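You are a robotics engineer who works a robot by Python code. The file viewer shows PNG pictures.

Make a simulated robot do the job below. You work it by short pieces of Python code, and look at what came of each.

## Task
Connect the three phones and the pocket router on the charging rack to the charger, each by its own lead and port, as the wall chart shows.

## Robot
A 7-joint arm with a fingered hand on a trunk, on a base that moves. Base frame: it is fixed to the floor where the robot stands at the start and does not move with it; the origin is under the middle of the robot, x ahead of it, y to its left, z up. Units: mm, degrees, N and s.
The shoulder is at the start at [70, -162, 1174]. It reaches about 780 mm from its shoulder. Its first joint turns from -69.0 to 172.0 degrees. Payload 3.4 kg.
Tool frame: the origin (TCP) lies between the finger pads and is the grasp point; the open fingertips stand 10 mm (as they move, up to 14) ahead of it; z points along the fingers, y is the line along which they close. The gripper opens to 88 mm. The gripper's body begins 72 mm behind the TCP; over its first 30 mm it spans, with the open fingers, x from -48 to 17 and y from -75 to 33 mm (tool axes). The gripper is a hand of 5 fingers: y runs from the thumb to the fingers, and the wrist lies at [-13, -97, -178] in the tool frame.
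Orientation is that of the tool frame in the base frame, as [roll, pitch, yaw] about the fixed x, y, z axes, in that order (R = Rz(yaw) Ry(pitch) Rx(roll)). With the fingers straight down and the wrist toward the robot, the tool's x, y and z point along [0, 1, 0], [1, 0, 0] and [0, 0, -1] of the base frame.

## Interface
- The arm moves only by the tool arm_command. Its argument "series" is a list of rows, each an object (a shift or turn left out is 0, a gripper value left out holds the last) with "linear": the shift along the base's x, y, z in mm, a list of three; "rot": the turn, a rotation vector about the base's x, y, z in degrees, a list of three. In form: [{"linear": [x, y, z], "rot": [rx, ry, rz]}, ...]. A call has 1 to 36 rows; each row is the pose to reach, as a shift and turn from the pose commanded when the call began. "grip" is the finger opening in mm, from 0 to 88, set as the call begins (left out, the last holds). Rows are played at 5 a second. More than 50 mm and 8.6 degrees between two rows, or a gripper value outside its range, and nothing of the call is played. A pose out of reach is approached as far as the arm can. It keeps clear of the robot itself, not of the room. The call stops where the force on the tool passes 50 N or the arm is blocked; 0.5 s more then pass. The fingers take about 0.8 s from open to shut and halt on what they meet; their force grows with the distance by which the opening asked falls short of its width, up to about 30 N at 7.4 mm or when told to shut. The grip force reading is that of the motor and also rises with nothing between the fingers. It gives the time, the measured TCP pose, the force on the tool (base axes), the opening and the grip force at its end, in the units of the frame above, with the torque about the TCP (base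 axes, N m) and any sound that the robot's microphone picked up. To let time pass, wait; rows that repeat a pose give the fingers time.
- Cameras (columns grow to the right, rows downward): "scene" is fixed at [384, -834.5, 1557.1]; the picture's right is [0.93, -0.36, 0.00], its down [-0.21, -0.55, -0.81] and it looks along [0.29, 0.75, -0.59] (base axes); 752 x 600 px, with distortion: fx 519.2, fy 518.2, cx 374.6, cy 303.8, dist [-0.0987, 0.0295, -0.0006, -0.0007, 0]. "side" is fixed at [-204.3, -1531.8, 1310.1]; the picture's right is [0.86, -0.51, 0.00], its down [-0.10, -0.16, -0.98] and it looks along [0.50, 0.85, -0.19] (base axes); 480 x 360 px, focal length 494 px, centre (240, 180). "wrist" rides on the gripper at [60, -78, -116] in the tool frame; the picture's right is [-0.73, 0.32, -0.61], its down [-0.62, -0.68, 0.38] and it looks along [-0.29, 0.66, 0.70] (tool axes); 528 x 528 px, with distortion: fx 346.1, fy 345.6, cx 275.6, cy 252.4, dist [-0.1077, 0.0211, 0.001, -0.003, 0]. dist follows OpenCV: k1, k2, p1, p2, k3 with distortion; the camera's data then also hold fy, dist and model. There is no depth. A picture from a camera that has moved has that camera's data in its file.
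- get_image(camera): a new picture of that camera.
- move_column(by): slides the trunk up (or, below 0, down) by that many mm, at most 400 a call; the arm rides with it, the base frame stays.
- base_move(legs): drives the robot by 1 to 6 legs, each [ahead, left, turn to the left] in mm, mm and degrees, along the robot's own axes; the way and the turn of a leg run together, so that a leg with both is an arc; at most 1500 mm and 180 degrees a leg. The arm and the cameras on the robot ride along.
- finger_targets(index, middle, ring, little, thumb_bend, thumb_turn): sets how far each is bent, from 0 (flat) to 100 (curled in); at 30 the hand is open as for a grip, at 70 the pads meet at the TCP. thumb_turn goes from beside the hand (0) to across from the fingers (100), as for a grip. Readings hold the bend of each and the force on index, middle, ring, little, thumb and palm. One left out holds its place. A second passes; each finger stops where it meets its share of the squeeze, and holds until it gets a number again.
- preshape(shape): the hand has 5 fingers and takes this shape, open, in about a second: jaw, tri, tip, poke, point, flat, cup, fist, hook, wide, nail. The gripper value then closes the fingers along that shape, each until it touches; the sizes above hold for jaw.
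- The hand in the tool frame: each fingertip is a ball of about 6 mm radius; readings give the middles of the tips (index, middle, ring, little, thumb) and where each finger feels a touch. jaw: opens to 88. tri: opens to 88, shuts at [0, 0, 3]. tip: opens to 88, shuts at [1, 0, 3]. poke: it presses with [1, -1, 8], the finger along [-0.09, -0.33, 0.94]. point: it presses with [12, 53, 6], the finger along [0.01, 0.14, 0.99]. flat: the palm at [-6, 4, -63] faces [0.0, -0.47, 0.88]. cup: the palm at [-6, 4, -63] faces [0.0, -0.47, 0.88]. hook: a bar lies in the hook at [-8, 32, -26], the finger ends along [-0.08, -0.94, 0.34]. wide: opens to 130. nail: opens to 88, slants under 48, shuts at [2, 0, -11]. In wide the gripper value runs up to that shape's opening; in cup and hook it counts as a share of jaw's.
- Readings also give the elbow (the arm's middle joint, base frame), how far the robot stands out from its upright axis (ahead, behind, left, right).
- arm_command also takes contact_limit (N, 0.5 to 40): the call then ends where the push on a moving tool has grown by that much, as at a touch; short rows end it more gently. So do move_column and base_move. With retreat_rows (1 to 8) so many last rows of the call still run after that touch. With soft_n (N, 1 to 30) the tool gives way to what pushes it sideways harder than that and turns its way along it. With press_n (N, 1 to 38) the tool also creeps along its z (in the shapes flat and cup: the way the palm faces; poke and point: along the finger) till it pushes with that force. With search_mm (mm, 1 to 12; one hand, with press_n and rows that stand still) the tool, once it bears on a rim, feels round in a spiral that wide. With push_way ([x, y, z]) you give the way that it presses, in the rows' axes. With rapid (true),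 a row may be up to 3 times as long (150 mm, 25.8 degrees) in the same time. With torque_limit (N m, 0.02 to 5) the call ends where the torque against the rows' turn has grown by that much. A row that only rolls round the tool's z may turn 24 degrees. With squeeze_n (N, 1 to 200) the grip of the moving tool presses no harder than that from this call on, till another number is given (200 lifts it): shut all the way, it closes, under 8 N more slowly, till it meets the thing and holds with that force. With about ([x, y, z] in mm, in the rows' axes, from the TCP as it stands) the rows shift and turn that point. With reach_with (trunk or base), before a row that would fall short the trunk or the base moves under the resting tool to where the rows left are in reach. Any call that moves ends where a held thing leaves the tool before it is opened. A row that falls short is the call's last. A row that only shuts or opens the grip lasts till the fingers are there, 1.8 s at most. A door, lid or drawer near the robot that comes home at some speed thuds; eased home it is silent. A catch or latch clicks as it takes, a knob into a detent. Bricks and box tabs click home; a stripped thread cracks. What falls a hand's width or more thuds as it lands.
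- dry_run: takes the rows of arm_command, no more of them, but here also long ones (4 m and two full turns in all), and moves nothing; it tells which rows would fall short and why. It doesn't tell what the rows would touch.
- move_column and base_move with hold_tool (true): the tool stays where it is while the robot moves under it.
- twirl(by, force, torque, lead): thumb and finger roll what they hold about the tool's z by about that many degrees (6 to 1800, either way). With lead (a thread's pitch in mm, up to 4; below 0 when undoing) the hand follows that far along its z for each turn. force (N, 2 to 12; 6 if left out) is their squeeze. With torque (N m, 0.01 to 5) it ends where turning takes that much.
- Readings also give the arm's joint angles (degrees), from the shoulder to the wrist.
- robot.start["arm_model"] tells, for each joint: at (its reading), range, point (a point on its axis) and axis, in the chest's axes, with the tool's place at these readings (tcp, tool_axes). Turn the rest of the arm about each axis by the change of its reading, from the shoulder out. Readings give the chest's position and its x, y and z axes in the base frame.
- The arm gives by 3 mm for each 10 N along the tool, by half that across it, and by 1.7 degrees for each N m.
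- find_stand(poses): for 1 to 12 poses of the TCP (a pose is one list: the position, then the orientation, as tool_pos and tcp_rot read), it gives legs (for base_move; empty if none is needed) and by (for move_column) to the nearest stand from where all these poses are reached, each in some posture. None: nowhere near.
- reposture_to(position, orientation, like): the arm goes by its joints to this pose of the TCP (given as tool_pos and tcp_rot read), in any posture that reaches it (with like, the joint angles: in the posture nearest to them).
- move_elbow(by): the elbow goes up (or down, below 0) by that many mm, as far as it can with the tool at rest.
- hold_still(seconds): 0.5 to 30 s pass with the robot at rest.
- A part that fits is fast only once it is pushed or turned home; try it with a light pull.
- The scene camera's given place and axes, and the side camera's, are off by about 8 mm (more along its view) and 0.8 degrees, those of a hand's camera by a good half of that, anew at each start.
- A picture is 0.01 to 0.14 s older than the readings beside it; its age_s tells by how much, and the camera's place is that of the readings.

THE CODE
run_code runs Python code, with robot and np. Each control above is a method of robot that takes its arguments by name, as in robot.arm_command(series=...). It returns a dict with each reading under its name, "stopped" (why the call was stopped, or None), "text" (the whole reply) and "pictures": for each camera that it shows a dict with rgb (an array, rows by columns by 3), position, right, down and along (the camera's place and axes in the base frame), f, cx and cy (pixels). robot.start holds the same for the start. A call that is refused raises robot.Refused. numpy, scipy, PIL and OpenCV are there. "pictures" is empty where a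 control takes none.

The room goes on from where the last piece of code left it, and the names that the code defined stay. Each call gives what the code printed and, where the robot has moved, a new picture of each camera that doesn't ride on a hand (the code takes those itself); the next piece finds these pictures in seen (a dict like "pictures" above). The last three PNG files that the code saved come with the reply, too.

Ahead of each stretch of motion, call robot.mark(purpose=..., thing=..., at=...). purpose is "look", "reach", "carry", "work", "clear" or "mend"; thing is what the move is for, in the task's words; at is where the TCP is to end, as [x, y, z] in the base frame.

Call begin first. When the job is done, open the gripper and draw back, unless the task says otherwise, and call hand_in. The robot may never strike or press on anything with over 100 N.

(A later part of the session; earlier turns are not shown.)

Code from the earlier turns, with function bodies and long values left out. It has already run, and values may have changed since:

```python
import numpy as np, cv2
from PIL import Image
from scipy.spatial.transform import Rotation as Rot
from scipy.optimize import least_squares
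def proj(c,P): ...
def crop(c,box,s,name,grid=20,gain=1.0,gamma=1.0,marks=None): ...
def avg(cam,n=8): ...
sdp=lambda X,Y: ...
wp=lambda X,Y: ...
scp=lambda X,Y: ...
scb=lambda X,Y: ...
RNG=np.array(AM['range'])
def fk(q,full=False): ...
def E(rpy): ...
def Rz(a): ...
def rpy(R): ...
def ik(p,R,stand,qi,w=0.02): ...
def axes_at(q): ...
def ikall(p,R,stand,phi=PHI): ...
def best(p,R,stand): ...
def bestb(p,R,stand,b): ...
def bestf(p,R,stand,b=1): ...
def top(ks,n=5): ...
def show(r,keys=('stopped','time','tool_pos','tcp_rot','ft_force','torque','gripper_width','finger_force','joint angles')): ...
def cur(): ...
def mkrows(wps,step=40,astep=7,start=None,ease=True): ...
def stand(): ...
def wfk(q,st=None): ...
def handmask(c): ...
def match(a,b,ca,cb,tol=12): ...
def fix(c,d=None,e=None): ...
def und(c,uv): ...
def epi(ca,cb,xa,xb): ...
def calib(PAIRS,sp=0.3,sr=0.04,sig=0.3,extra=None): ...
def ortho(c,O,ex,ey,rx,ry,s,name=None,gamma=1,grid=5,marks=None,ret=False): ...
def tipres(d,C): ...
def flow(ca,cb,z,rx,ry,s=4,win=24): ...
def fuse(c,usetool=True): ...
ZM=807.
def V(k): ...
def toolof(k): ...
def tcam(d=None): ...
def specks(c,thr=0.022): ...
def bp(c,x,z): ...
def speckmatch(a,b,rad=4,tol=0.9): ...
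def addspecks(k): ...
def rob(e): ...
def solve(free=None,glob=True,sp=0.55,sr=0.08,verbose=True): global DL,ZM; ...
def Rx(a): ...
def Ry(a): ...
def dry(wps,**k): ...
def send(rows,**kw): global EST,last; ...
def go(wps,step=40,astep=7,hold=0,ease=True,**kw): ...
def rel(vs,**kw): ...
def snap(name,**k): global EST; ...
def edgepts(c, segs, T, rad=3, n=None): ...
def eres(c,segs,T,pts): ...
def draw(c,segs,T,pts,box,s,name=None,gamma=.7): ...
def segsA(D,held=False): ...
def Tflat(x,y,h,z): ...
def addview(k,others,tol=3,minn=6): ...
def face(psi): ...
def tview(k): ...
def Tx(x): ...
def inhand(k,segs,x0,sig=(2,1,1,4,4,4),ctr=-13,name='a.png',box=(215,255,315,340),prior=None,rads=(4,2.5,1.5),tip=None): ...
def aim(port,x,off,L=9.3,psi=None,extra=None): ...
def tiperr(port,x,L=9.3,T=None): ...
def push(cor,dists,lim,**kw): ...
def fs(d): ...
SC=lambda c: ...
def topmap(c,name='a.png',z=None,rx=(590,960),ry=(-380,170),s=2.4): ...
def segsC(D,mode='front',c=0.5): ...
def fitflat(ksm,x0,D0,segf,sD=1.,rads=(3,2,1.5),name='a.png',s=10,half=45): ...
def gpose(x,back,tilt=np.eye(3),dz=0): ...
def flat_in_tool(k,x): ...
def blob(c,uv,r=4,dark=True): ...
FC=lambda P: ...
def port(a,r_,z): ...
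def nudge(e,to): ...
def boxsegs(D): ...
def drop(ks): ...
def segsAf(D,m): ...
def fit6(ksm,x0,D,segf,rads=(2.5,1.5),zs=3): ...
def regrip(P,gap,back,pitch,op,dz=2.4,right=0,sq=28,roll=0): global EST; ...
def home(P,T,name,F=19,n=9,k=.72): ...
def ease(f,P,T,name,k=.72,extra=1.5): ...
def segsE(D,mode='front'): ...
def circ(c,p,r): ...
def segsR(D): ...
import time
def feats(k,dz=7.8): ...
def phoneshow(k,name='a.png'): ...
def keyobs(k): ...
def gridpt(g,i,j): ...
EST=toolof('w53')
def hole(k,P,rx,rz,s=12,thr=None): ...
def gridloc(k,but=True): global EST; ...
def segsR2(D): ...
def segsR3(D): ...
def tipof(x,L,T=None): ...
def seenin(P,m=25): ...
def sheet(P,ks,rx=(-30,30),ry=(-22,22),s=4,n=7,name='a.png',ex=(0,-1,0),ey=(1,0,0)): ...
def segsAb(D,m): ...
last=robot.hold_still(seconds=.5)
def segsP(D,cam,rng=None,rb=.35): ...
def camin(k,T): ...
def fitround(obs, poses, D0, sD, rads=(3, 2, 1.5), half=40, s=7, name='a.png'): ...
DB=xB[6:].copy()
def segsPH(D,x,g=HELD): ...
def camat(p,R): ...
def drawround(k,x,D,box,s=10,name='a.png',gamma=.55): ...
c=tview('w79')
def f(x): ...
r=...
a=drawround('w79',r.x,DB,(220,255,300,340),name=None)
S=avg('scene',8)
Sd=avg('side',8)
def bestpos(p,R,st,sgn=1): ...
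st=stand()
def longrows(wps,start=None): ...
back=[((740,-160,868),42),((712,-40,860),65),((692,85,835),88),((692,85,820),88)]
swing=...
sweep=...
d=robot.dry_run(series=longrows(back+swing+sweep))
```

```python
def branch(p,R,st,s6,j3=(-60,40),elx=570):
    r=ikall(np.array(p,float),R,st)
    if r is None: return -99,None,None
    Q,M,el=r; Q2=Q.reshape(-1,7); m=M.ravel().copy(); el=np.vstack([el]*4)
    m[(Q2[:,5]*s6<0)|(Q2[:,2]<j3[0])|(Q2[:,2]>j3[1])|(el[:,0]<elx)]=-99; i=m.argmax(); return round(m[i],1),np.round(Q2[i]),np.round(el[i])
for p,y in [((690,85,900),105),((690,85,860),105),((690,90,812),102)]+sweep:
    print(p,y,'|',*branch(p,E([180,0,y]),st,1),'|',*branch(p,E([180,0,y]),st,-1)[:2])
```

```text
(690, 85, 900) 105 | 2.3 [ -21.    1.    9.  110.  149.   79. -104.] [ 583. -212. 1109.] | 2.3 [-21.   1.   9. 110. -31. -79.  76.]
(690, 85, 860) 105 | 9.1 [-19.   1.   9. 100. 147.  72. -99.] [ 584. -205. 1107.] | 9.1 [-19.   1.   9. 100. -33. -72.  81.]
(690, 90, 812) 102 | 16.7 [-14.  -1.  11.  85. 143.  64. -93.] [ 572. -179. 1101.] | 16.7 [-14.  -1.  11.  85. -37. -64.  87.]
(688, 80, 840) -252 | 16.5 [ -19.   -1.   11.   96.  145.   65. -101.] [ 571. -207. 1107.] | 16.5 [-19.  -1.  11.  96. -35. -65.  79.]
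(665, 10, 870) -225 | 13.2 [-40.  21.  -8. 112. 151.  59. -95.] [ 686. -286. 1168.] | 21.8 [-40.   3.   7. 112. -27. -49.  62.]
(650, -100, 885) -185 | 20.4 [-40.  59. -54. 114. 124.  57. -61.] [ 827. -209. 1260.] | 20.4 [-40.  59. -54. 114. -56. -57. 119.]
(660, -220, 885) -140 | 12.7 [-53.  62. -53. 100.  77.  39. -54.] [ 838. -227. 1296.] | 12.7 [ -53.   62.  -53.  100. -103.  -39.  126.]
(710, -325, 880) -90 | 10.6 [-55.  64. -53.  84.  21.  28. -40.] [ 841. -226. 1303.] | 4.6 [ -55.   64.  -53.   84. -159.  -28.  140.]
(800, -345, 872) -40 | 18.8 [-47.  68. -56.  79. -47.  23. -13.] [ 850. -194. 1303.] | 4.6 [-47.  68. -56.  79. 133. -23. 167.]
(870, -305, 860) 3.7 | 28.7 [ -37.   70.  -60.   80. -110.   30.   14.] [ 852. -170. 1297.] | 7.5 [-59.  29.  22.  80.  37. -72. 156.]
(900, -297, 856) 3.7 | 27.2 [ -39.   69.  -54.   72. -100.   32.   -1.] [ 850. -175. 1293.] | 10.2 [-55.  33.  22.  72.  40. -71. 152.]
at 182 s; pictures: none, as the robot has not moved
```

```python
qa=bestf(np.array([690,85,865.]),E([180,0,85]),st)[1]; print(qa)
for qb in ([-19,1,9,100,-33,-72,81],[-19,1,9,100,147,72,-99]):
    print(qb)
    for t in np.linspace(0,1,9):
        q=qa+(np.array(qb)-qa)*t; p,R=wfk(q); Pj=fk(q,True)[2]@Rz(st[2]).T+[st[0],st[1],st[3]]
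        print('  ',np.round(p),np.round(rpy(R)),'elbow',np.round(Pj[3]),'wrist',np.round(Pj[5]))
```

```text
[  59.63   40.82 -136.     96.81 -133.71   73.24    9.39]
[-19, 1, 9, 100, -33, -72, 81]
   [690.  85. 865.] [179.  -3.  79.] elbow [ 732.   88. 1265.] wrist [ 593.   81. 1043.]
   [504.  50. 847.] [-155.   12.   57.] elbow [ 707.   77. 1226.] wrist [ 515.   81. 1047.]
   [336.  52. 902.] [-142.   39.   33.] elbow [ 682.   57. 1190.] wrist [ 454.   83. 1064.]
   [234. 108. 997.] [-161.   67.  -14.] elbow [ 660.   28. 1159.] wrist [ 416.   92. 1086.]
   [ 230.  203. 1076.] [ 127.   59. -112.] elbow [ 640.   -8. 1133.] wrist [ 406.  106. 1103.]
   [ 316.  292. 1091.] [ 121.   27. -149.] elbow [ 623.  -50. 1113.] wrist [ 424.  120. 1108.]
   [ 456.  316. 1035.] [135.   0. 180.] elbow [ 608.  -98. 1102.] wrist [ 466.  123. 1095.]
   [595. 245. 940.] [158. -12. 140.] elbow [ 594. -149. 1099.] wrist [ 528.  103. 1069.]
   [689.  87. 861.] [179.  -4.  99.] elbow [ 582. -204. 1106.] wrist [ 599.   50. 1039.]
[-19, 1, 9, 100, 147, 72, -99]
   [690.  85. 865.] [179.  -3.  79.] elbow [ 732.   88. 1265.] wrist [ 593.   81. 1043.]
   [543. -31. 880.] [-175.   31.   62.] elbow [ 707.   77. 1226.] wrist [ 515.   81. 1047.]
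   [381. -91. 991.] [-172.   71.   47.] elbow [ 682.   57. 1190.] wrist [ 454.   83. 1064.]
   [ 283.  -44. 1155.] [  24.   67. -138.] elbow [ 660.   28. 1159.] wrist [ 416.   92. 1086.]
   [ 301.   93. 1276.] [  37.   27. -154.] elbow [ 640.   -8. 1133.] wrist [ 406.  106. 1103.]
   [ 423.  235. 1275.] [  62.   -5. -177.] elbow [ 623.  -50. 1113.] wrist [ 424.  120. 1108.]
   [ 573.  286. 1152.] [101. -20. 149.] elbow [ 608.  -98. 1102.] wrist [ 467.  123. 1095.]
   [671. 219. 985.] [144. -15. 118.] elbow [ 594. -149. 1099.] wrist [ 528.  103. 1069.]
   [689.  87. 861.] [179.  -4.  99.] elbow [ 582. -204. 1106.] wrist [ 599.   50. 1039.]
at 182 s; pictures: none, as the robot has not moved
```

```python
rng=np.random.default_rng(0)
def trial(sw,tail=sweep):
    d=robot.dry_run(series=longrows(back+sw+tail)); return d.get('would fall short')
t0=time.time(); res=[]
end=[((690,70,850),-235),((690,88,835),-255),((690,90,812),-258)]
cands={
 'right':[((695,75,850),85),((700,0,865),20),((710,-100,870),-40),((700,-150,870),-95),((680,-100,868),-150),((675,-20,862),-195)],
 'right2':[((695,75,850),85),((700,-20,865),20),((720,-140,870),-40),((710,-240,870),-95),((680,-160,868),-150),((675,-40,862),-195)],
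 'near':[((695,75,850),85),((680,30,865),20),((660,-20,870),-40),((650,-60,870),-95),((650,-40,868),-150),((665,10,862),-195)],
 'far':[((695,75,850),85),((730,50,865),20),((760,20,870),-40),((760,0,870),-95),((740,0,868),-150),((710,30,862),-195)],
}
for k,sw in cands.items(): print(k,trial(sw+end),round(time.time()-t0,1))
```

```text
right row 10, 11, 15, 16, 17 (row 10: joint 3, 6 at its end (1 is at the shoulder); short by 19.0 mm and 78.0 degrees; another posture of the arm reaches the last pose; with reach_with the robot looks for a place from which the rows are in reach) 4.3
right2 row 10, 11, 15, 16, 17 (row 10: joint 3, 6 at its end (1 is at the shoulder); short by 31.0 mm and 85.0 degrees; another posture of the arm reaches the last pose; with reach_with the robot looks for a place from which the rows are in reach) 7.9
near row 10, 11, 15, 16, 17 (row 10: joint 3, 6 at its end (1 is at the shoulder); short by 11.0 mm and 73.0 degrees; another posture of the arm reaches the last pose; with reach_with the robot looks for a place from which the rows are in reach) 11.6
far row 10, 11, 15, 16, 17 (row 10: joint 3, 5, 6 at its end (1 is at the shoulder); short by 5.0 mm and 53.0 degrees; another posture of the arm reaches the last pose; with reach_with the robot looks for a place from which the rows are in reach) 14.8
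at 182 s; pictures: scene, side
```

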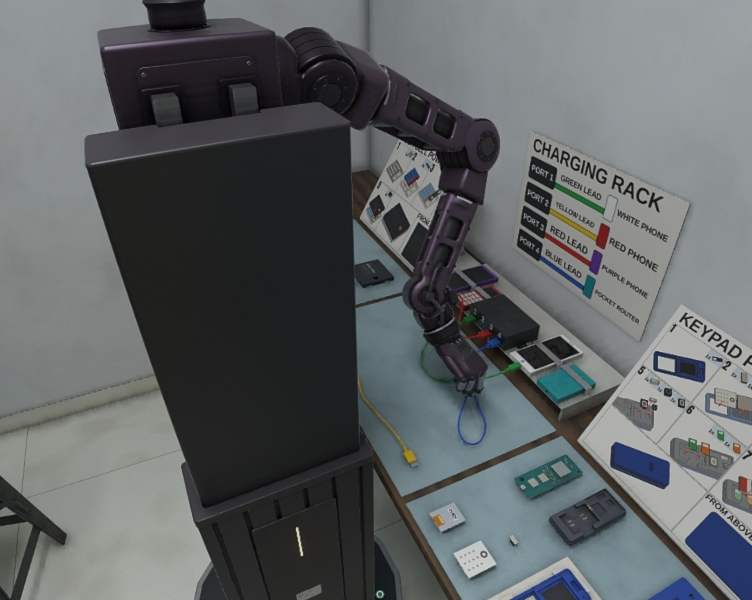

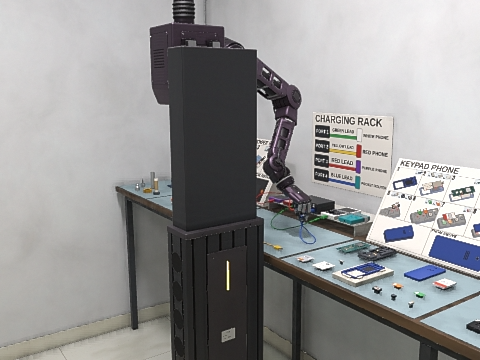

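```python
def yawrows(wps):
    p0,R0=EST; y0=rpy(R0)[2]
    return [{'linear':[round(float(v),2) for v in np.array(p,float)-p0],'rot':[0,0,round(float(y-y0),2)]} for p,y in wps]
for k in ('far','near'):
    d=robot.dry_run(series=yawrows(back+cands[k]+end+sweep)); print(k,d.get('would fall short'))
for n in (9,10,11):
    d=robot.dry_run(series=yawrows((back+cands['far']+end)[:n])); print(n,d['text'])
```

```text
far row 20 (row 20: joint 3 at its end (1 is at the shoulder); short by 24.0 mm and 13.0 degrees; another posture of the arm reaches the last pose; with reach_with the robot looks for a place from which the rows are in reach)
near row 20 (row 20: joint 3, 5 at its end (1 is at the shoulder); short by 31.0 mm and 17.0 degrees; another posture of the arm reaches the last pose; with reach_with the robot looks for a place from which the rows are in reach)
9 every row is in reach
fingertips at the last pose, as now bent (base frame): [[728.0, -2.0, 866.0], [746.0, 0.0, 868.0], [762.0, 5.0, 923.0], [772.0, 9.0, 926.0], [743.0, -9.0, 868.0]]
10 every row is in reach
fingertips at the last pose, as now bent (base frame): [[703.0, 36.0, 860.0], [717.0, 25.0, 862.0], [732.0, 17.0, 917.0], [742.0, 13.0, 920.0], [709.0, 20.0, 862.0]]
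11 every row is in reach
fingertips at the last pose, as now bent (base frame): [[691.0, 78.0, 848.0], [695.0, 61.0, 850.0], [701.0, 45.0, 905.0], [706.0, 36.0, 908.0], [685.0, 62.0, 850.0]]
at 182 s; pictures: scene, side
```

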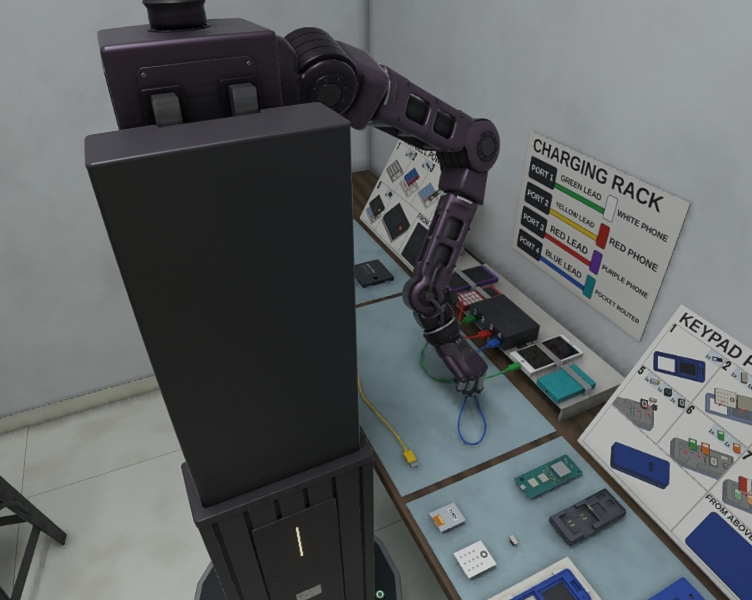

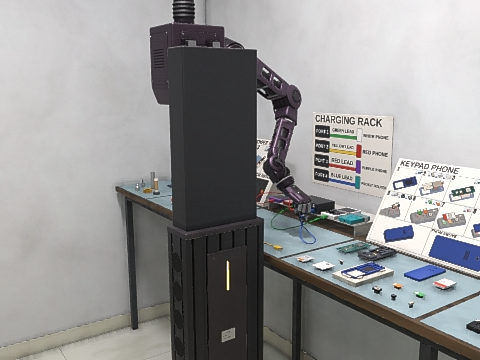

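```python
sw0=[((695,75,850),85),((705,60,860),20),((715,50,862),-40),((715,45,862),-95),((705,50,860),-150),((695,60,856),-195)]
s1=sweep[:4]
vars_={'a':[((710,-325,880),-90),((790,-345,872),-50),((850,-320,865),-20),((880,-300,858),0),((905,-297,856),3.7)],
 'b':[((700,-310,880),-80),((770,-330,872),-30),((840,-305,862),0),((905,-297,856),3.7)],
 'c':[((720,-330,875),-100),((820,-345,870),-60),((875,-315,862),-20),((890,-298,857),3.7),((905,-297,856),3.7)]}
for k,v in vars_.items():
    d=robot.dry_run(series=yawrows(back+sw0+end+s1+v)); print(k,d.get('would fall short'))
```

```text
a row 21, 22 (row 21: joint 3, 5 at its end (1 is at the shoulder); short by 29.0 mm and 15.0 degrees; another posture of the arm reaches the last pose; with reach_with the robot looks for a place from which the rows are in reach)
b None
c row 21, 22 (row 21: joint 3, 5 at its end (1 is at the shoulder); short by 20.0 mm and 20.0 degrees; another posture of the arm reaches the last pose; with reach_with the robot looks for a place from which the rows are in reach)
at 182 s; pictures: scene, side
```

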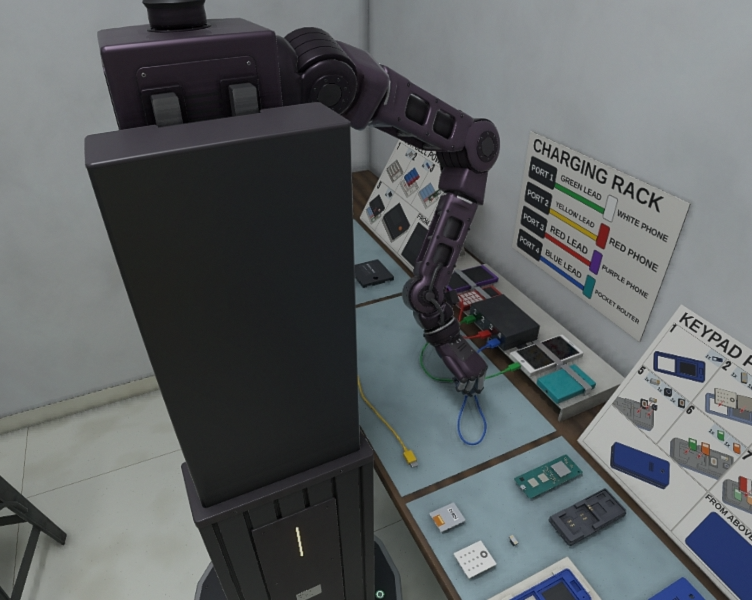

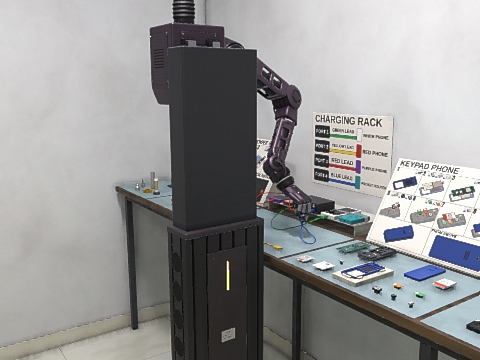

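```python
ok=None
for pit in (-25,-15,0):
    wps=[([742,-165,866],E([180,0,42])@Ry(0)),([712,-40,855],E([180,0,65])@Ry(pit*.5)),([696,70,840],E([180,0,84])@Ry(pit)),([694,88,831],E([180,0,86])@Ry(pit))]
    d=dry(wps,step=35)
    if 'every row is in reach' in d['text']: ok=pit; break
print(ok)
if ok is not None:
    robot.mark(purpose='mend',thing='blue lead, round plug: lay it back to undo the loop and grip anew',at=[694,88,818])
    go(wps,step=35,hold=1)
    print(last['fingertips'],last['finger forces'],last.get('touch'))
    time.sleep(.3); snap('w80')
    crop(V('w80'),(0,0,528,528),2,'b.png',gamma=.7); crop(V('w80'),(200,240,320,360),8,'a.png',gamma=.6)
```

```text
12 rows: every row is in reach
-25
stopped: None | time: 186.1 | tool_pos: [694.4, 85.2, 831.7] | tcp_rot: [179.7, 25.0, 85.9] | ft_force: [-0.1, -0.1, 0.2] | torque: [0.0, 0.03, 0.0] | gripper_width: 0.0 | finger_force: 17.0 | joint angles: [51.6, 35.3, -122.9, 70.6, -110.6, 75.1, -32.7]
    touch : [[7.6, 7.8, 3.3], None, None, None, [-1.5, 0.2, 1.3]]
[[9.0, 8.9, 5.1], [-9.4, -4.7, -1.0], [-20.7, -3.5, -55.2], [-31.0, -4.7, -59.2], [-0.3, -1.9, 1.8]] [16.3, 0.0, 0.0, 0.1, 21.5, 0.1] [[7.6, 7.8, 3.3], None, None, None, [-1.5, 0.2, 1.3]]
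speck links {'w3': 38, 'w5': 29, 'w6': 16, 'w32': 24, 'w33': 47, 'w34': 44, 'w52': 9, 'w53': 12, 'w54': 14, 'w55': 10, 'w56': 11, 'w57': 8, 'w58': 9, 'w59': 10, 'w60': 7, 'w61': 7, 'w62': 12, 'w63': 14, 'w64': 10, 'w65': 12, 'w76': 84, 'w77': 84, 'w78': 92}
w80 [-0.4  -0.75  0.51 -0.   -0.02 -0.03] +- [0.03 0.04 0.04] tool [694.11  84.62 832.66] [179.69  25.02  85.93]
at 186 s; pictures: scene, side, b.png, a.png
```

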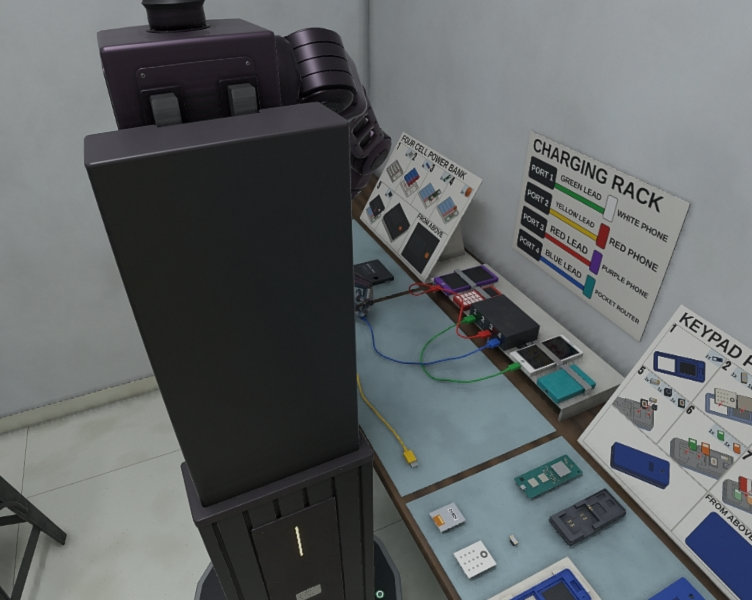

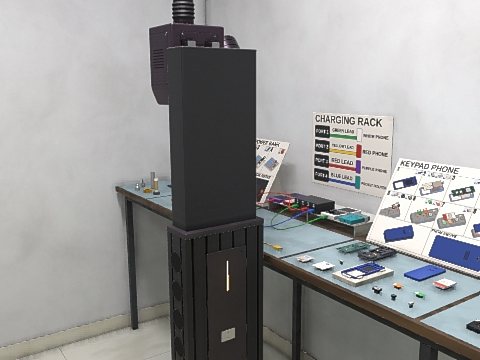

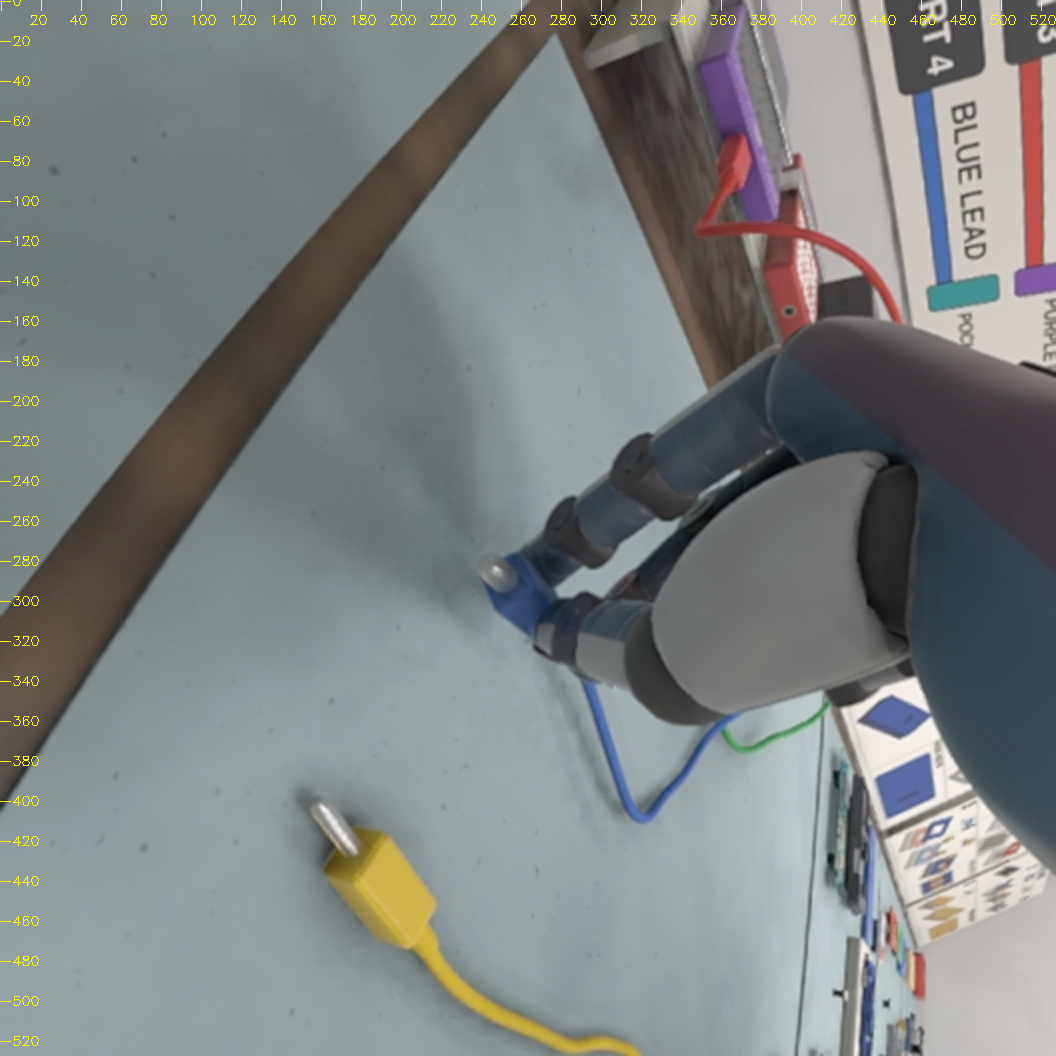

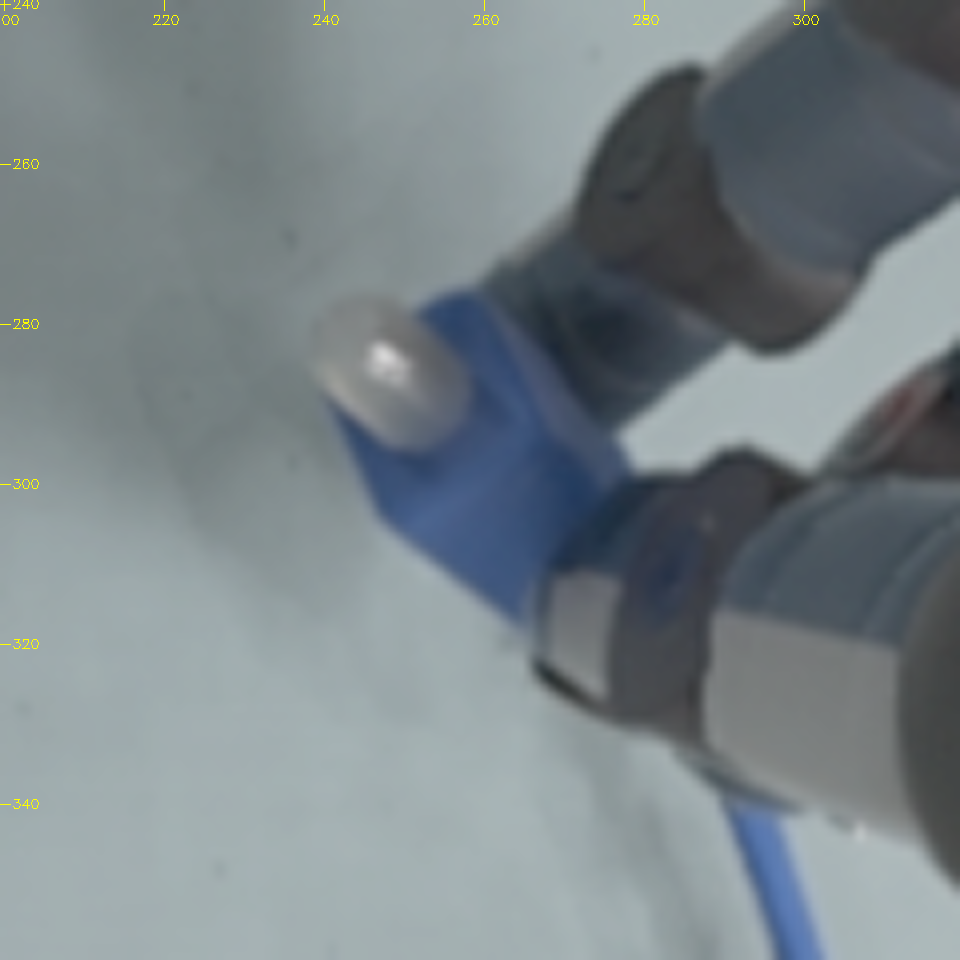

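```python
rel([[0,1,-5],[0,2,-10],[0,2,-13.5]],contact_limit=3)
rel([[0,0,0],[0,0,0],[0,0,1]],grip=22)
p0,R0=EST
go([(p0+[0,0,14],R0),([696,78,850],E([180,0,84])@Ry(-8))],step=14,astep=6)
time.sleep(.3); snap('w81')
crop(V('w81'),(0,0,528,528),2,'b.png',gamma=.7)
ortho(V('w81'),[690,90,ZM+5],(0,-1,0),(1,0,0),(-45,45),(-60,35),11,'a.png',gamma=.7)
S=avg('scene',8); topmap(SC(S),'c.png')
```

```text
stopped: None | time: 187.2 | tool_pos: [695.0, 86.4, 819.1] | tcp_rot: [179.7, 25.0, 85.9] | ft_force: [-1.0, -0.1, 1.4] | torque: [-0.02, -0.01, 0.04] | gripper_width: 0.0 | finger_force: 16.8 | joint angles: [49.6, 33.1, -122.5, 65.3, -110.0, 73.5, -34.9]
    touch : [[6.9, 7.9, 4.8], None, None, None, [0.9, -0.7, 0.7]]
stopped: None | time: 189.0 | tool_pos: [695.0, 86.2, 819.3] | tcp_rot: [179.7, 25.0, 85.9] | ft_force: [-0.8, 0.3, -1.2] | torque: [-0.01, 0.04, -0.01] | gripper_width: 21.8 | finger_force: 0.2 | joint angles: [49.6, 33.1, -122.5, 65.5, -110.0, 73.6, -34.7]
stopped: None | time: 190.5 | tool_pos: [694.7, 75.7, 848.9] | tcp_rot: [179.9, 8.0, 84.0] | ft_force: [0.3, 0.4, -0.2] | torque: [-0.03, -0.02, -0.04] | gripper_width: 21.8 | finger_force: 0.1 | joint angles: [53.2, 43.1, -125.3, 90.3, -129.0, 74.7, -5.3]
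speck links {'w2': 11, 'w3': 52, 'w5': 37, 'w6': 24, 'w32': 39, 'w33': 59, 'w34': 58, 'w52': 9, 'w53': 10, 'w54': 13, 'w55': 10, 'w56': 10, 'w57': 9, 'w58': 8, 'w59': 10, 'w60': 8, 'w61': 11, 'w62': 14, 'w63': 17, 'w64': 15, 'w65': 16, 'w75': 6, 'w76': 112, 'w77': 109, 'w78': 111, 'w80': 101}
w81 [ 0.31  0.19  0.76  0.15 -0.01 -0.03] +- [0.04 0.03 0.04] tool [695.63  76.93 849.65] [179.96   7.79  83.99]
at 191 s; pictures: scene, side, b.png, a.png, c.png
```

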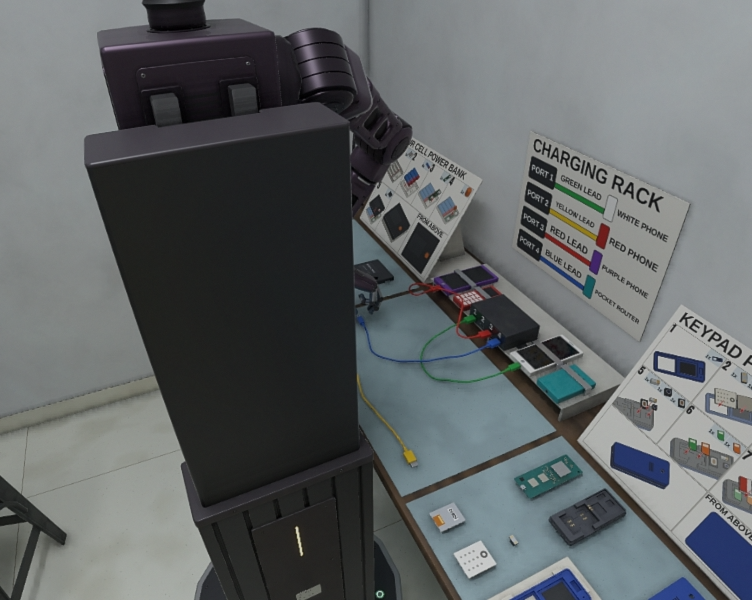

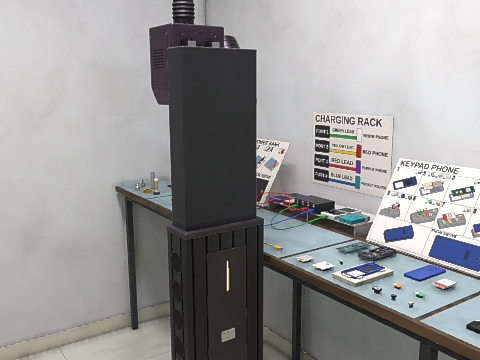

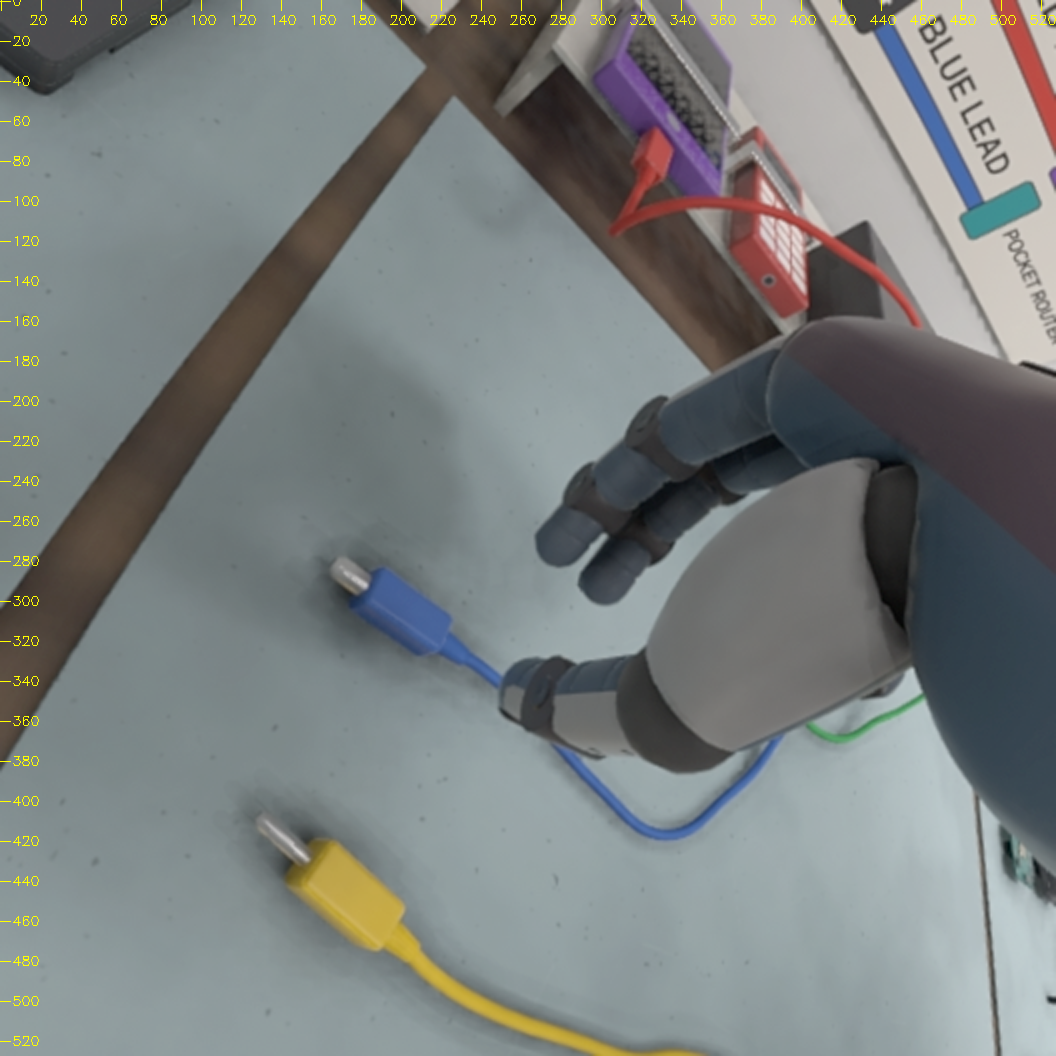

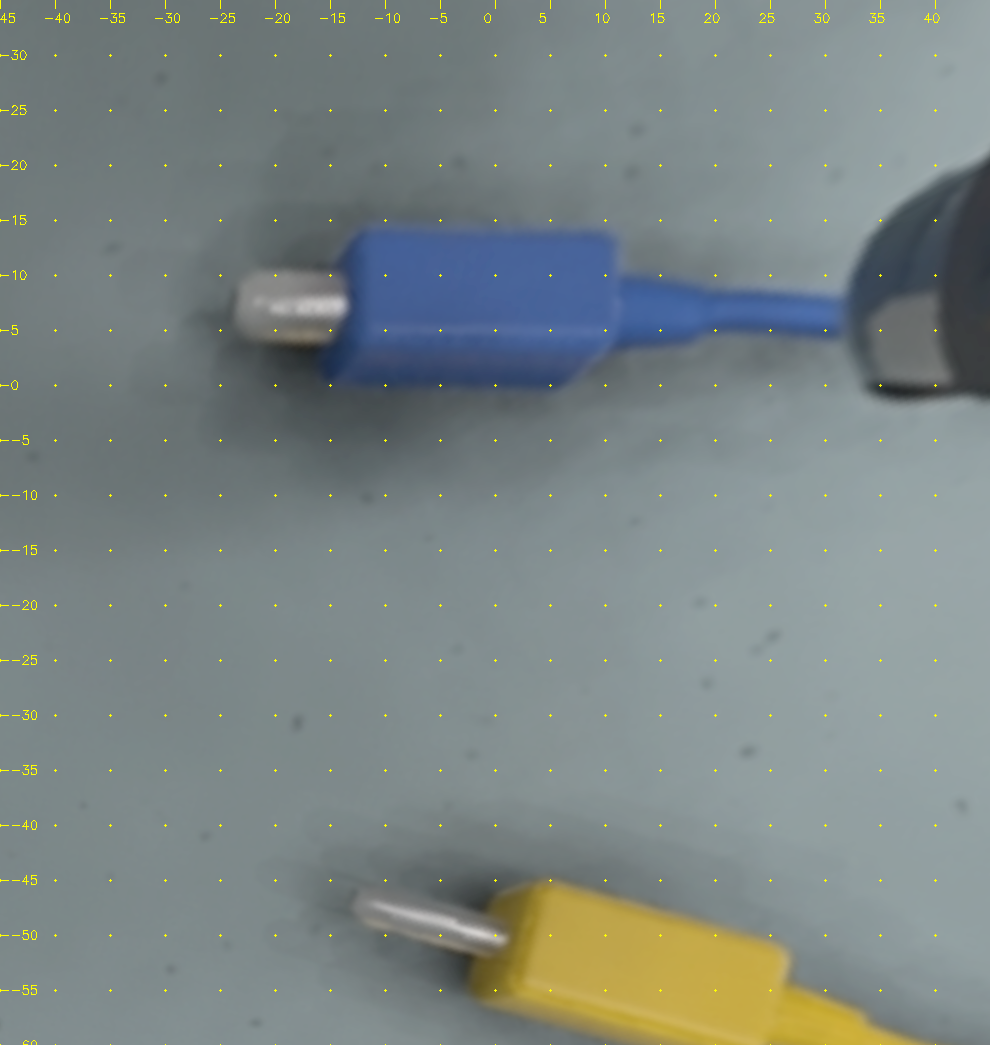

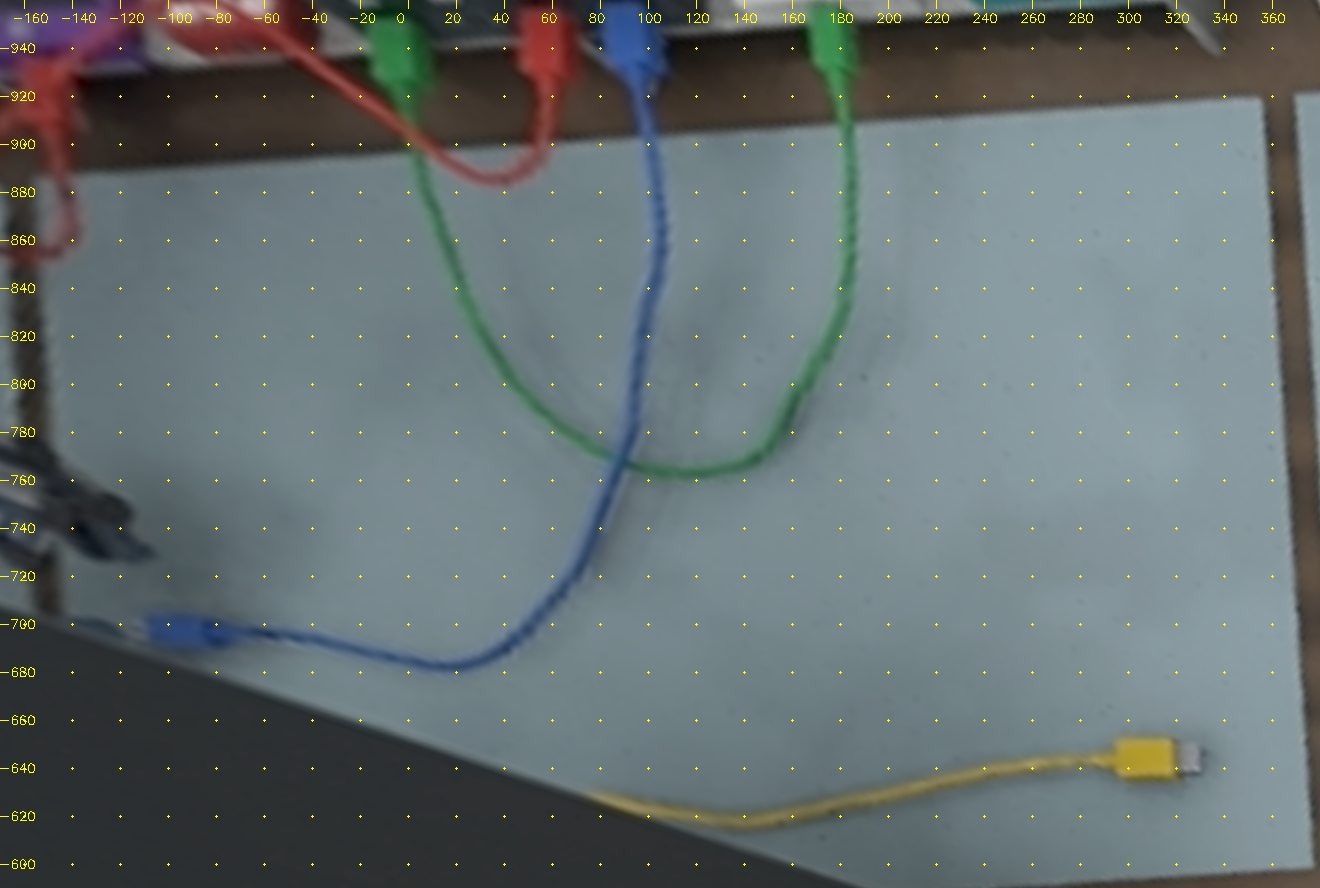

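```python
x=fitround([('w81',0,{})],[(697,104,89)],DB,np.array([.03,.03,.03,.6,.6,.03]),rads=(3,2,1.5),half=45,s=10)
x2=fitround([('w81',0,{})],[(697,104,89)],DB[[0,1,2,4,3,5]],np.array([.03,.03,.03,.6,.6,.03]),rads=(3,2,1.5),half=45,s=10,name='b.png')
xY=fitround([('w76',0,{}),('w81',0,{}),('w80',0,{})],[(639.3,89.4,76)],[1.6,.5,13.3,5.5,4.4,23.8],np.array([.2,.2,1,1,1,.5]),name='c.png',rads=(2,1.5))
swA=[((705,65,860),20),((715,55,862),-40),((715,50,862),-100),((708,55,860),-150),((700,65,856),-195),((697,80,848),-240),((697,90,835),-268),((697,91,812),-271)]
swB=[((695,82,840),-265),((670,10,870),-230),((652,-100,885),-185),((660,-220,885),-140)]+vars_['b']
print(robot.dry_run(series=yawrows(swA+swB)).get('would fall short'))
```

```text
round fit [697.3  104.38  88.64] [ 2.72  0.52  8.29  5.4   4.55 23.81] 0.09
round fit [697.23 104.44  88.62] [ 2.72  0.52  8.28  5.33  4.68 23.81] 0.1
round fit [639.23  89.7   76.06] [ 1.27  0.56 13.17  5.33  4.92 23.56] 0.24
row 15, 16 (row 15: joint 3, 5 at its end (1 is at the shoulder); short by 17.0 mm and 6.0 degrees; another posture of the arm reaches the last pose; with reach_with the robot looks for a place from which the rows are in reach)
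at 191 s; pictures: scene, side, a.png, b.png, c.png
```

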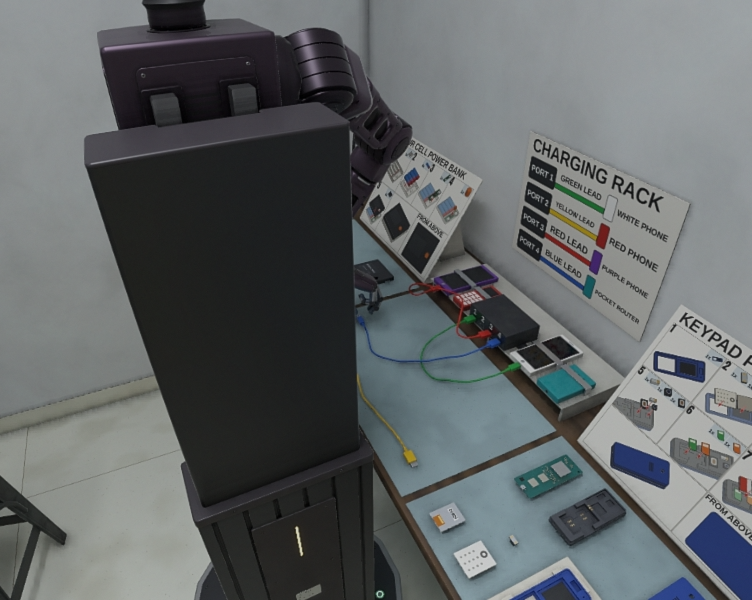

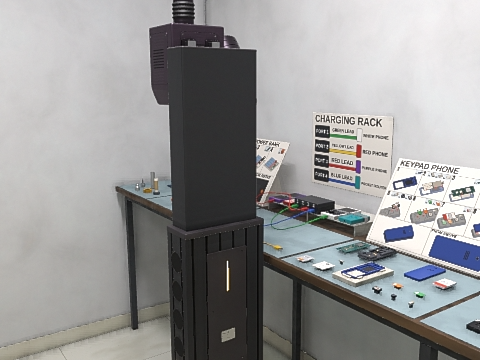

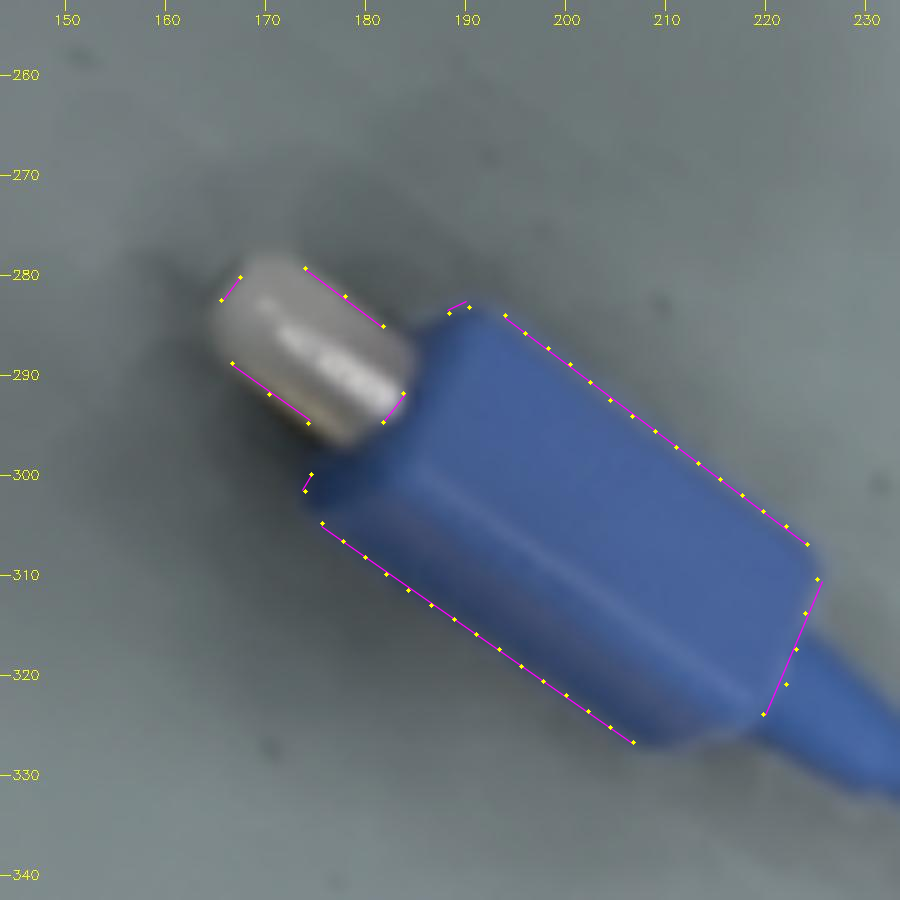

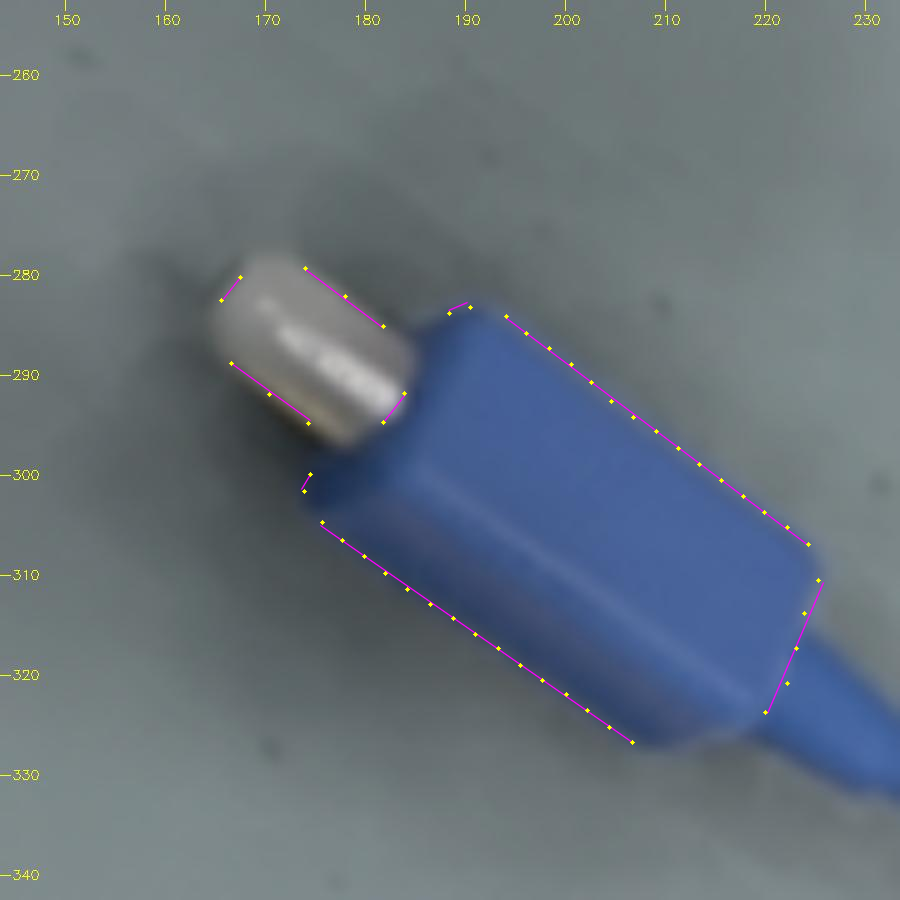

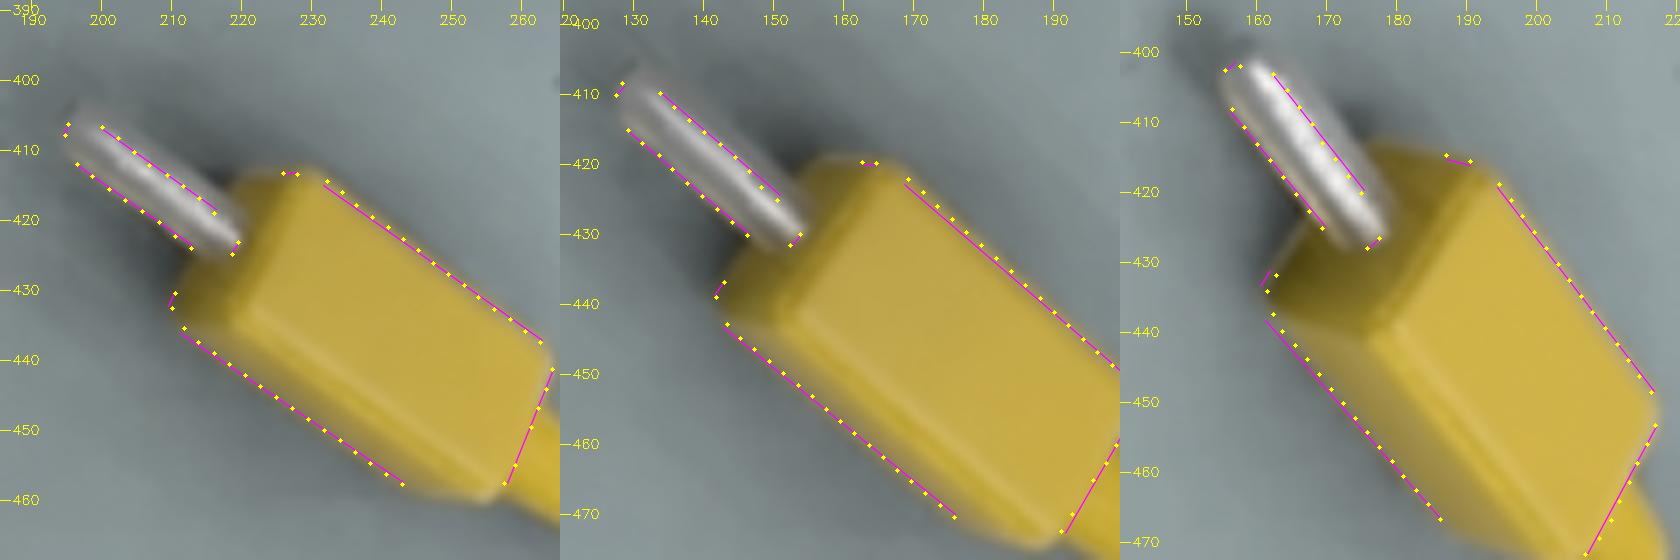

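```python
def poserows(poses,start=None):
    # list of (p,R), consecutive poses close together; rotvecs unwrapped
    p0,R0=start or EST; rows=[]; prev=np.zeros(3)
    for p,R in poses:
        v=np.degrees(Rot.from_matrix(R@R0.T).as_rotvec()); n=np.linalg.norm(v)
        if n>1e-6:
            alt=v*(1-360/n)
            if np.linalg.norm(alt-prev)<np.linalg.norm(v-prev): v=alt
        prev=v; rows.append({'linear':[round(float(a),2) for a in np.array(p,float)-p0],'rot':[round(float(a),3) for a in v]})
    return rows
DB=np.array([2.72,.52,8.29,5.38,4.72,23.8]); xb=np.r_[697.27,104.4,88.63,DB]
TB=Rx(-5)@Ry(1); pg,Rg=gpose(xb,12.5,TB); print(pg)
PS=np.array([706,66,856.]); p0=EST[0]
ps=[(p0+(PS-p0)*t,E([180,0,84-12*t*t])@Ry(-7.8*(1-t))) for t in (.33,.67,1)]
ys=np.r_[60,np.linspace(44,-132,12),-144]; ps+=[(PS,E([180,0,y])) for y in ys]
rows1=poserows(ps); print(robot.dry_run(series=rows1).get('would fall short'))
more=[(PS,E([180,0,y])) for y in np.linspace(-160,-240,6)]
print(robot.dry_run(series=poserows(ps+more)).get('would fall short'))
```

```text
[696.97  91.9  812.6 ]
None
None
at 191 s; pictures: scene, side
```

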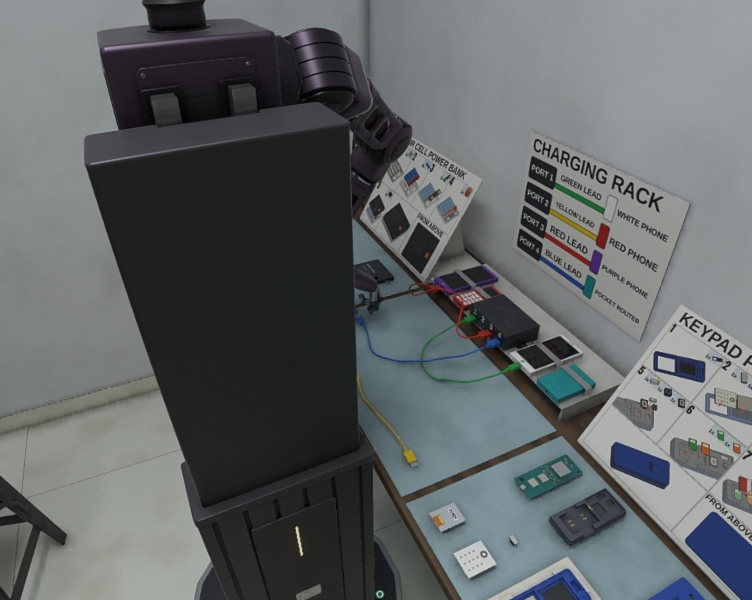

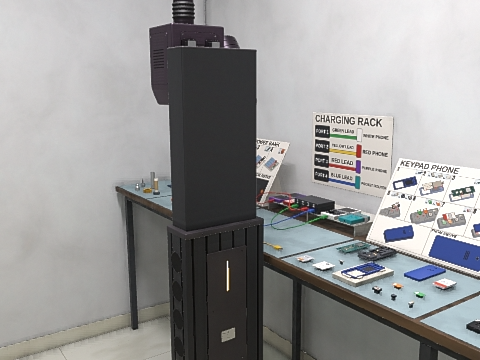

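```python
robot.mark(purpose='reach',thing='blue lead, round plug (from the side that lets its cord swing round)',at=[float(v) for v in pg])
send(rows1)
ps=[(PS,E([180,0,y])) for y in np.r_[-154,np.linspace(-169,-229,5),-240]]
rows2=poserows(ps)
tail=mkrows([(pg+[1,-3,28],E([180,0,-264])@Rx(-3)),(pg+[0,0,4.5],Rg)],step=12,astep=7,start=ps[-1],ease=False)
ps2=ps+[(PS+r_['linear'],Rot.from_rotvec(np.radians(r_['rot'])).as_matrix()@ps[-1][1]) for r_ in tail]; ps2.append(ps2[-1])
rows2=poserows(ps2); print(len(rows2),robot.dry_run(series=rows2).get('would fall short'))
def seq(wps): 
    y0=rpy(EST[1])[2]; y0=y0-360 if y0>60 else y0
    return [{'linear':[round(float(v),2) for v in np.array(p,float)-EST[0]],'rot':[0,0,round(float(y-y0),2)]} for p,y in wps]
print(robot.dry_run(series=seq(swA[4:]+swB)).get('would fall short'))
```

```text
stopped: None | time: 194.4 | tool_pos: [707.0, 65.8, 855.7] | tcp_rot: [180.0, 0.1, -143.9] | ft_force: [-0.5, -0.1, 0.0] | torque: [0.01, -0.01, 0.0] | gripper_width: 21.8 | finger_force: 0.1 | joint angles: [-16.0, 64.4, -44.3, 89.4, -1.0, 0.9, 46.2]
14 None
None
at 194 s; pictures: scene, side
```

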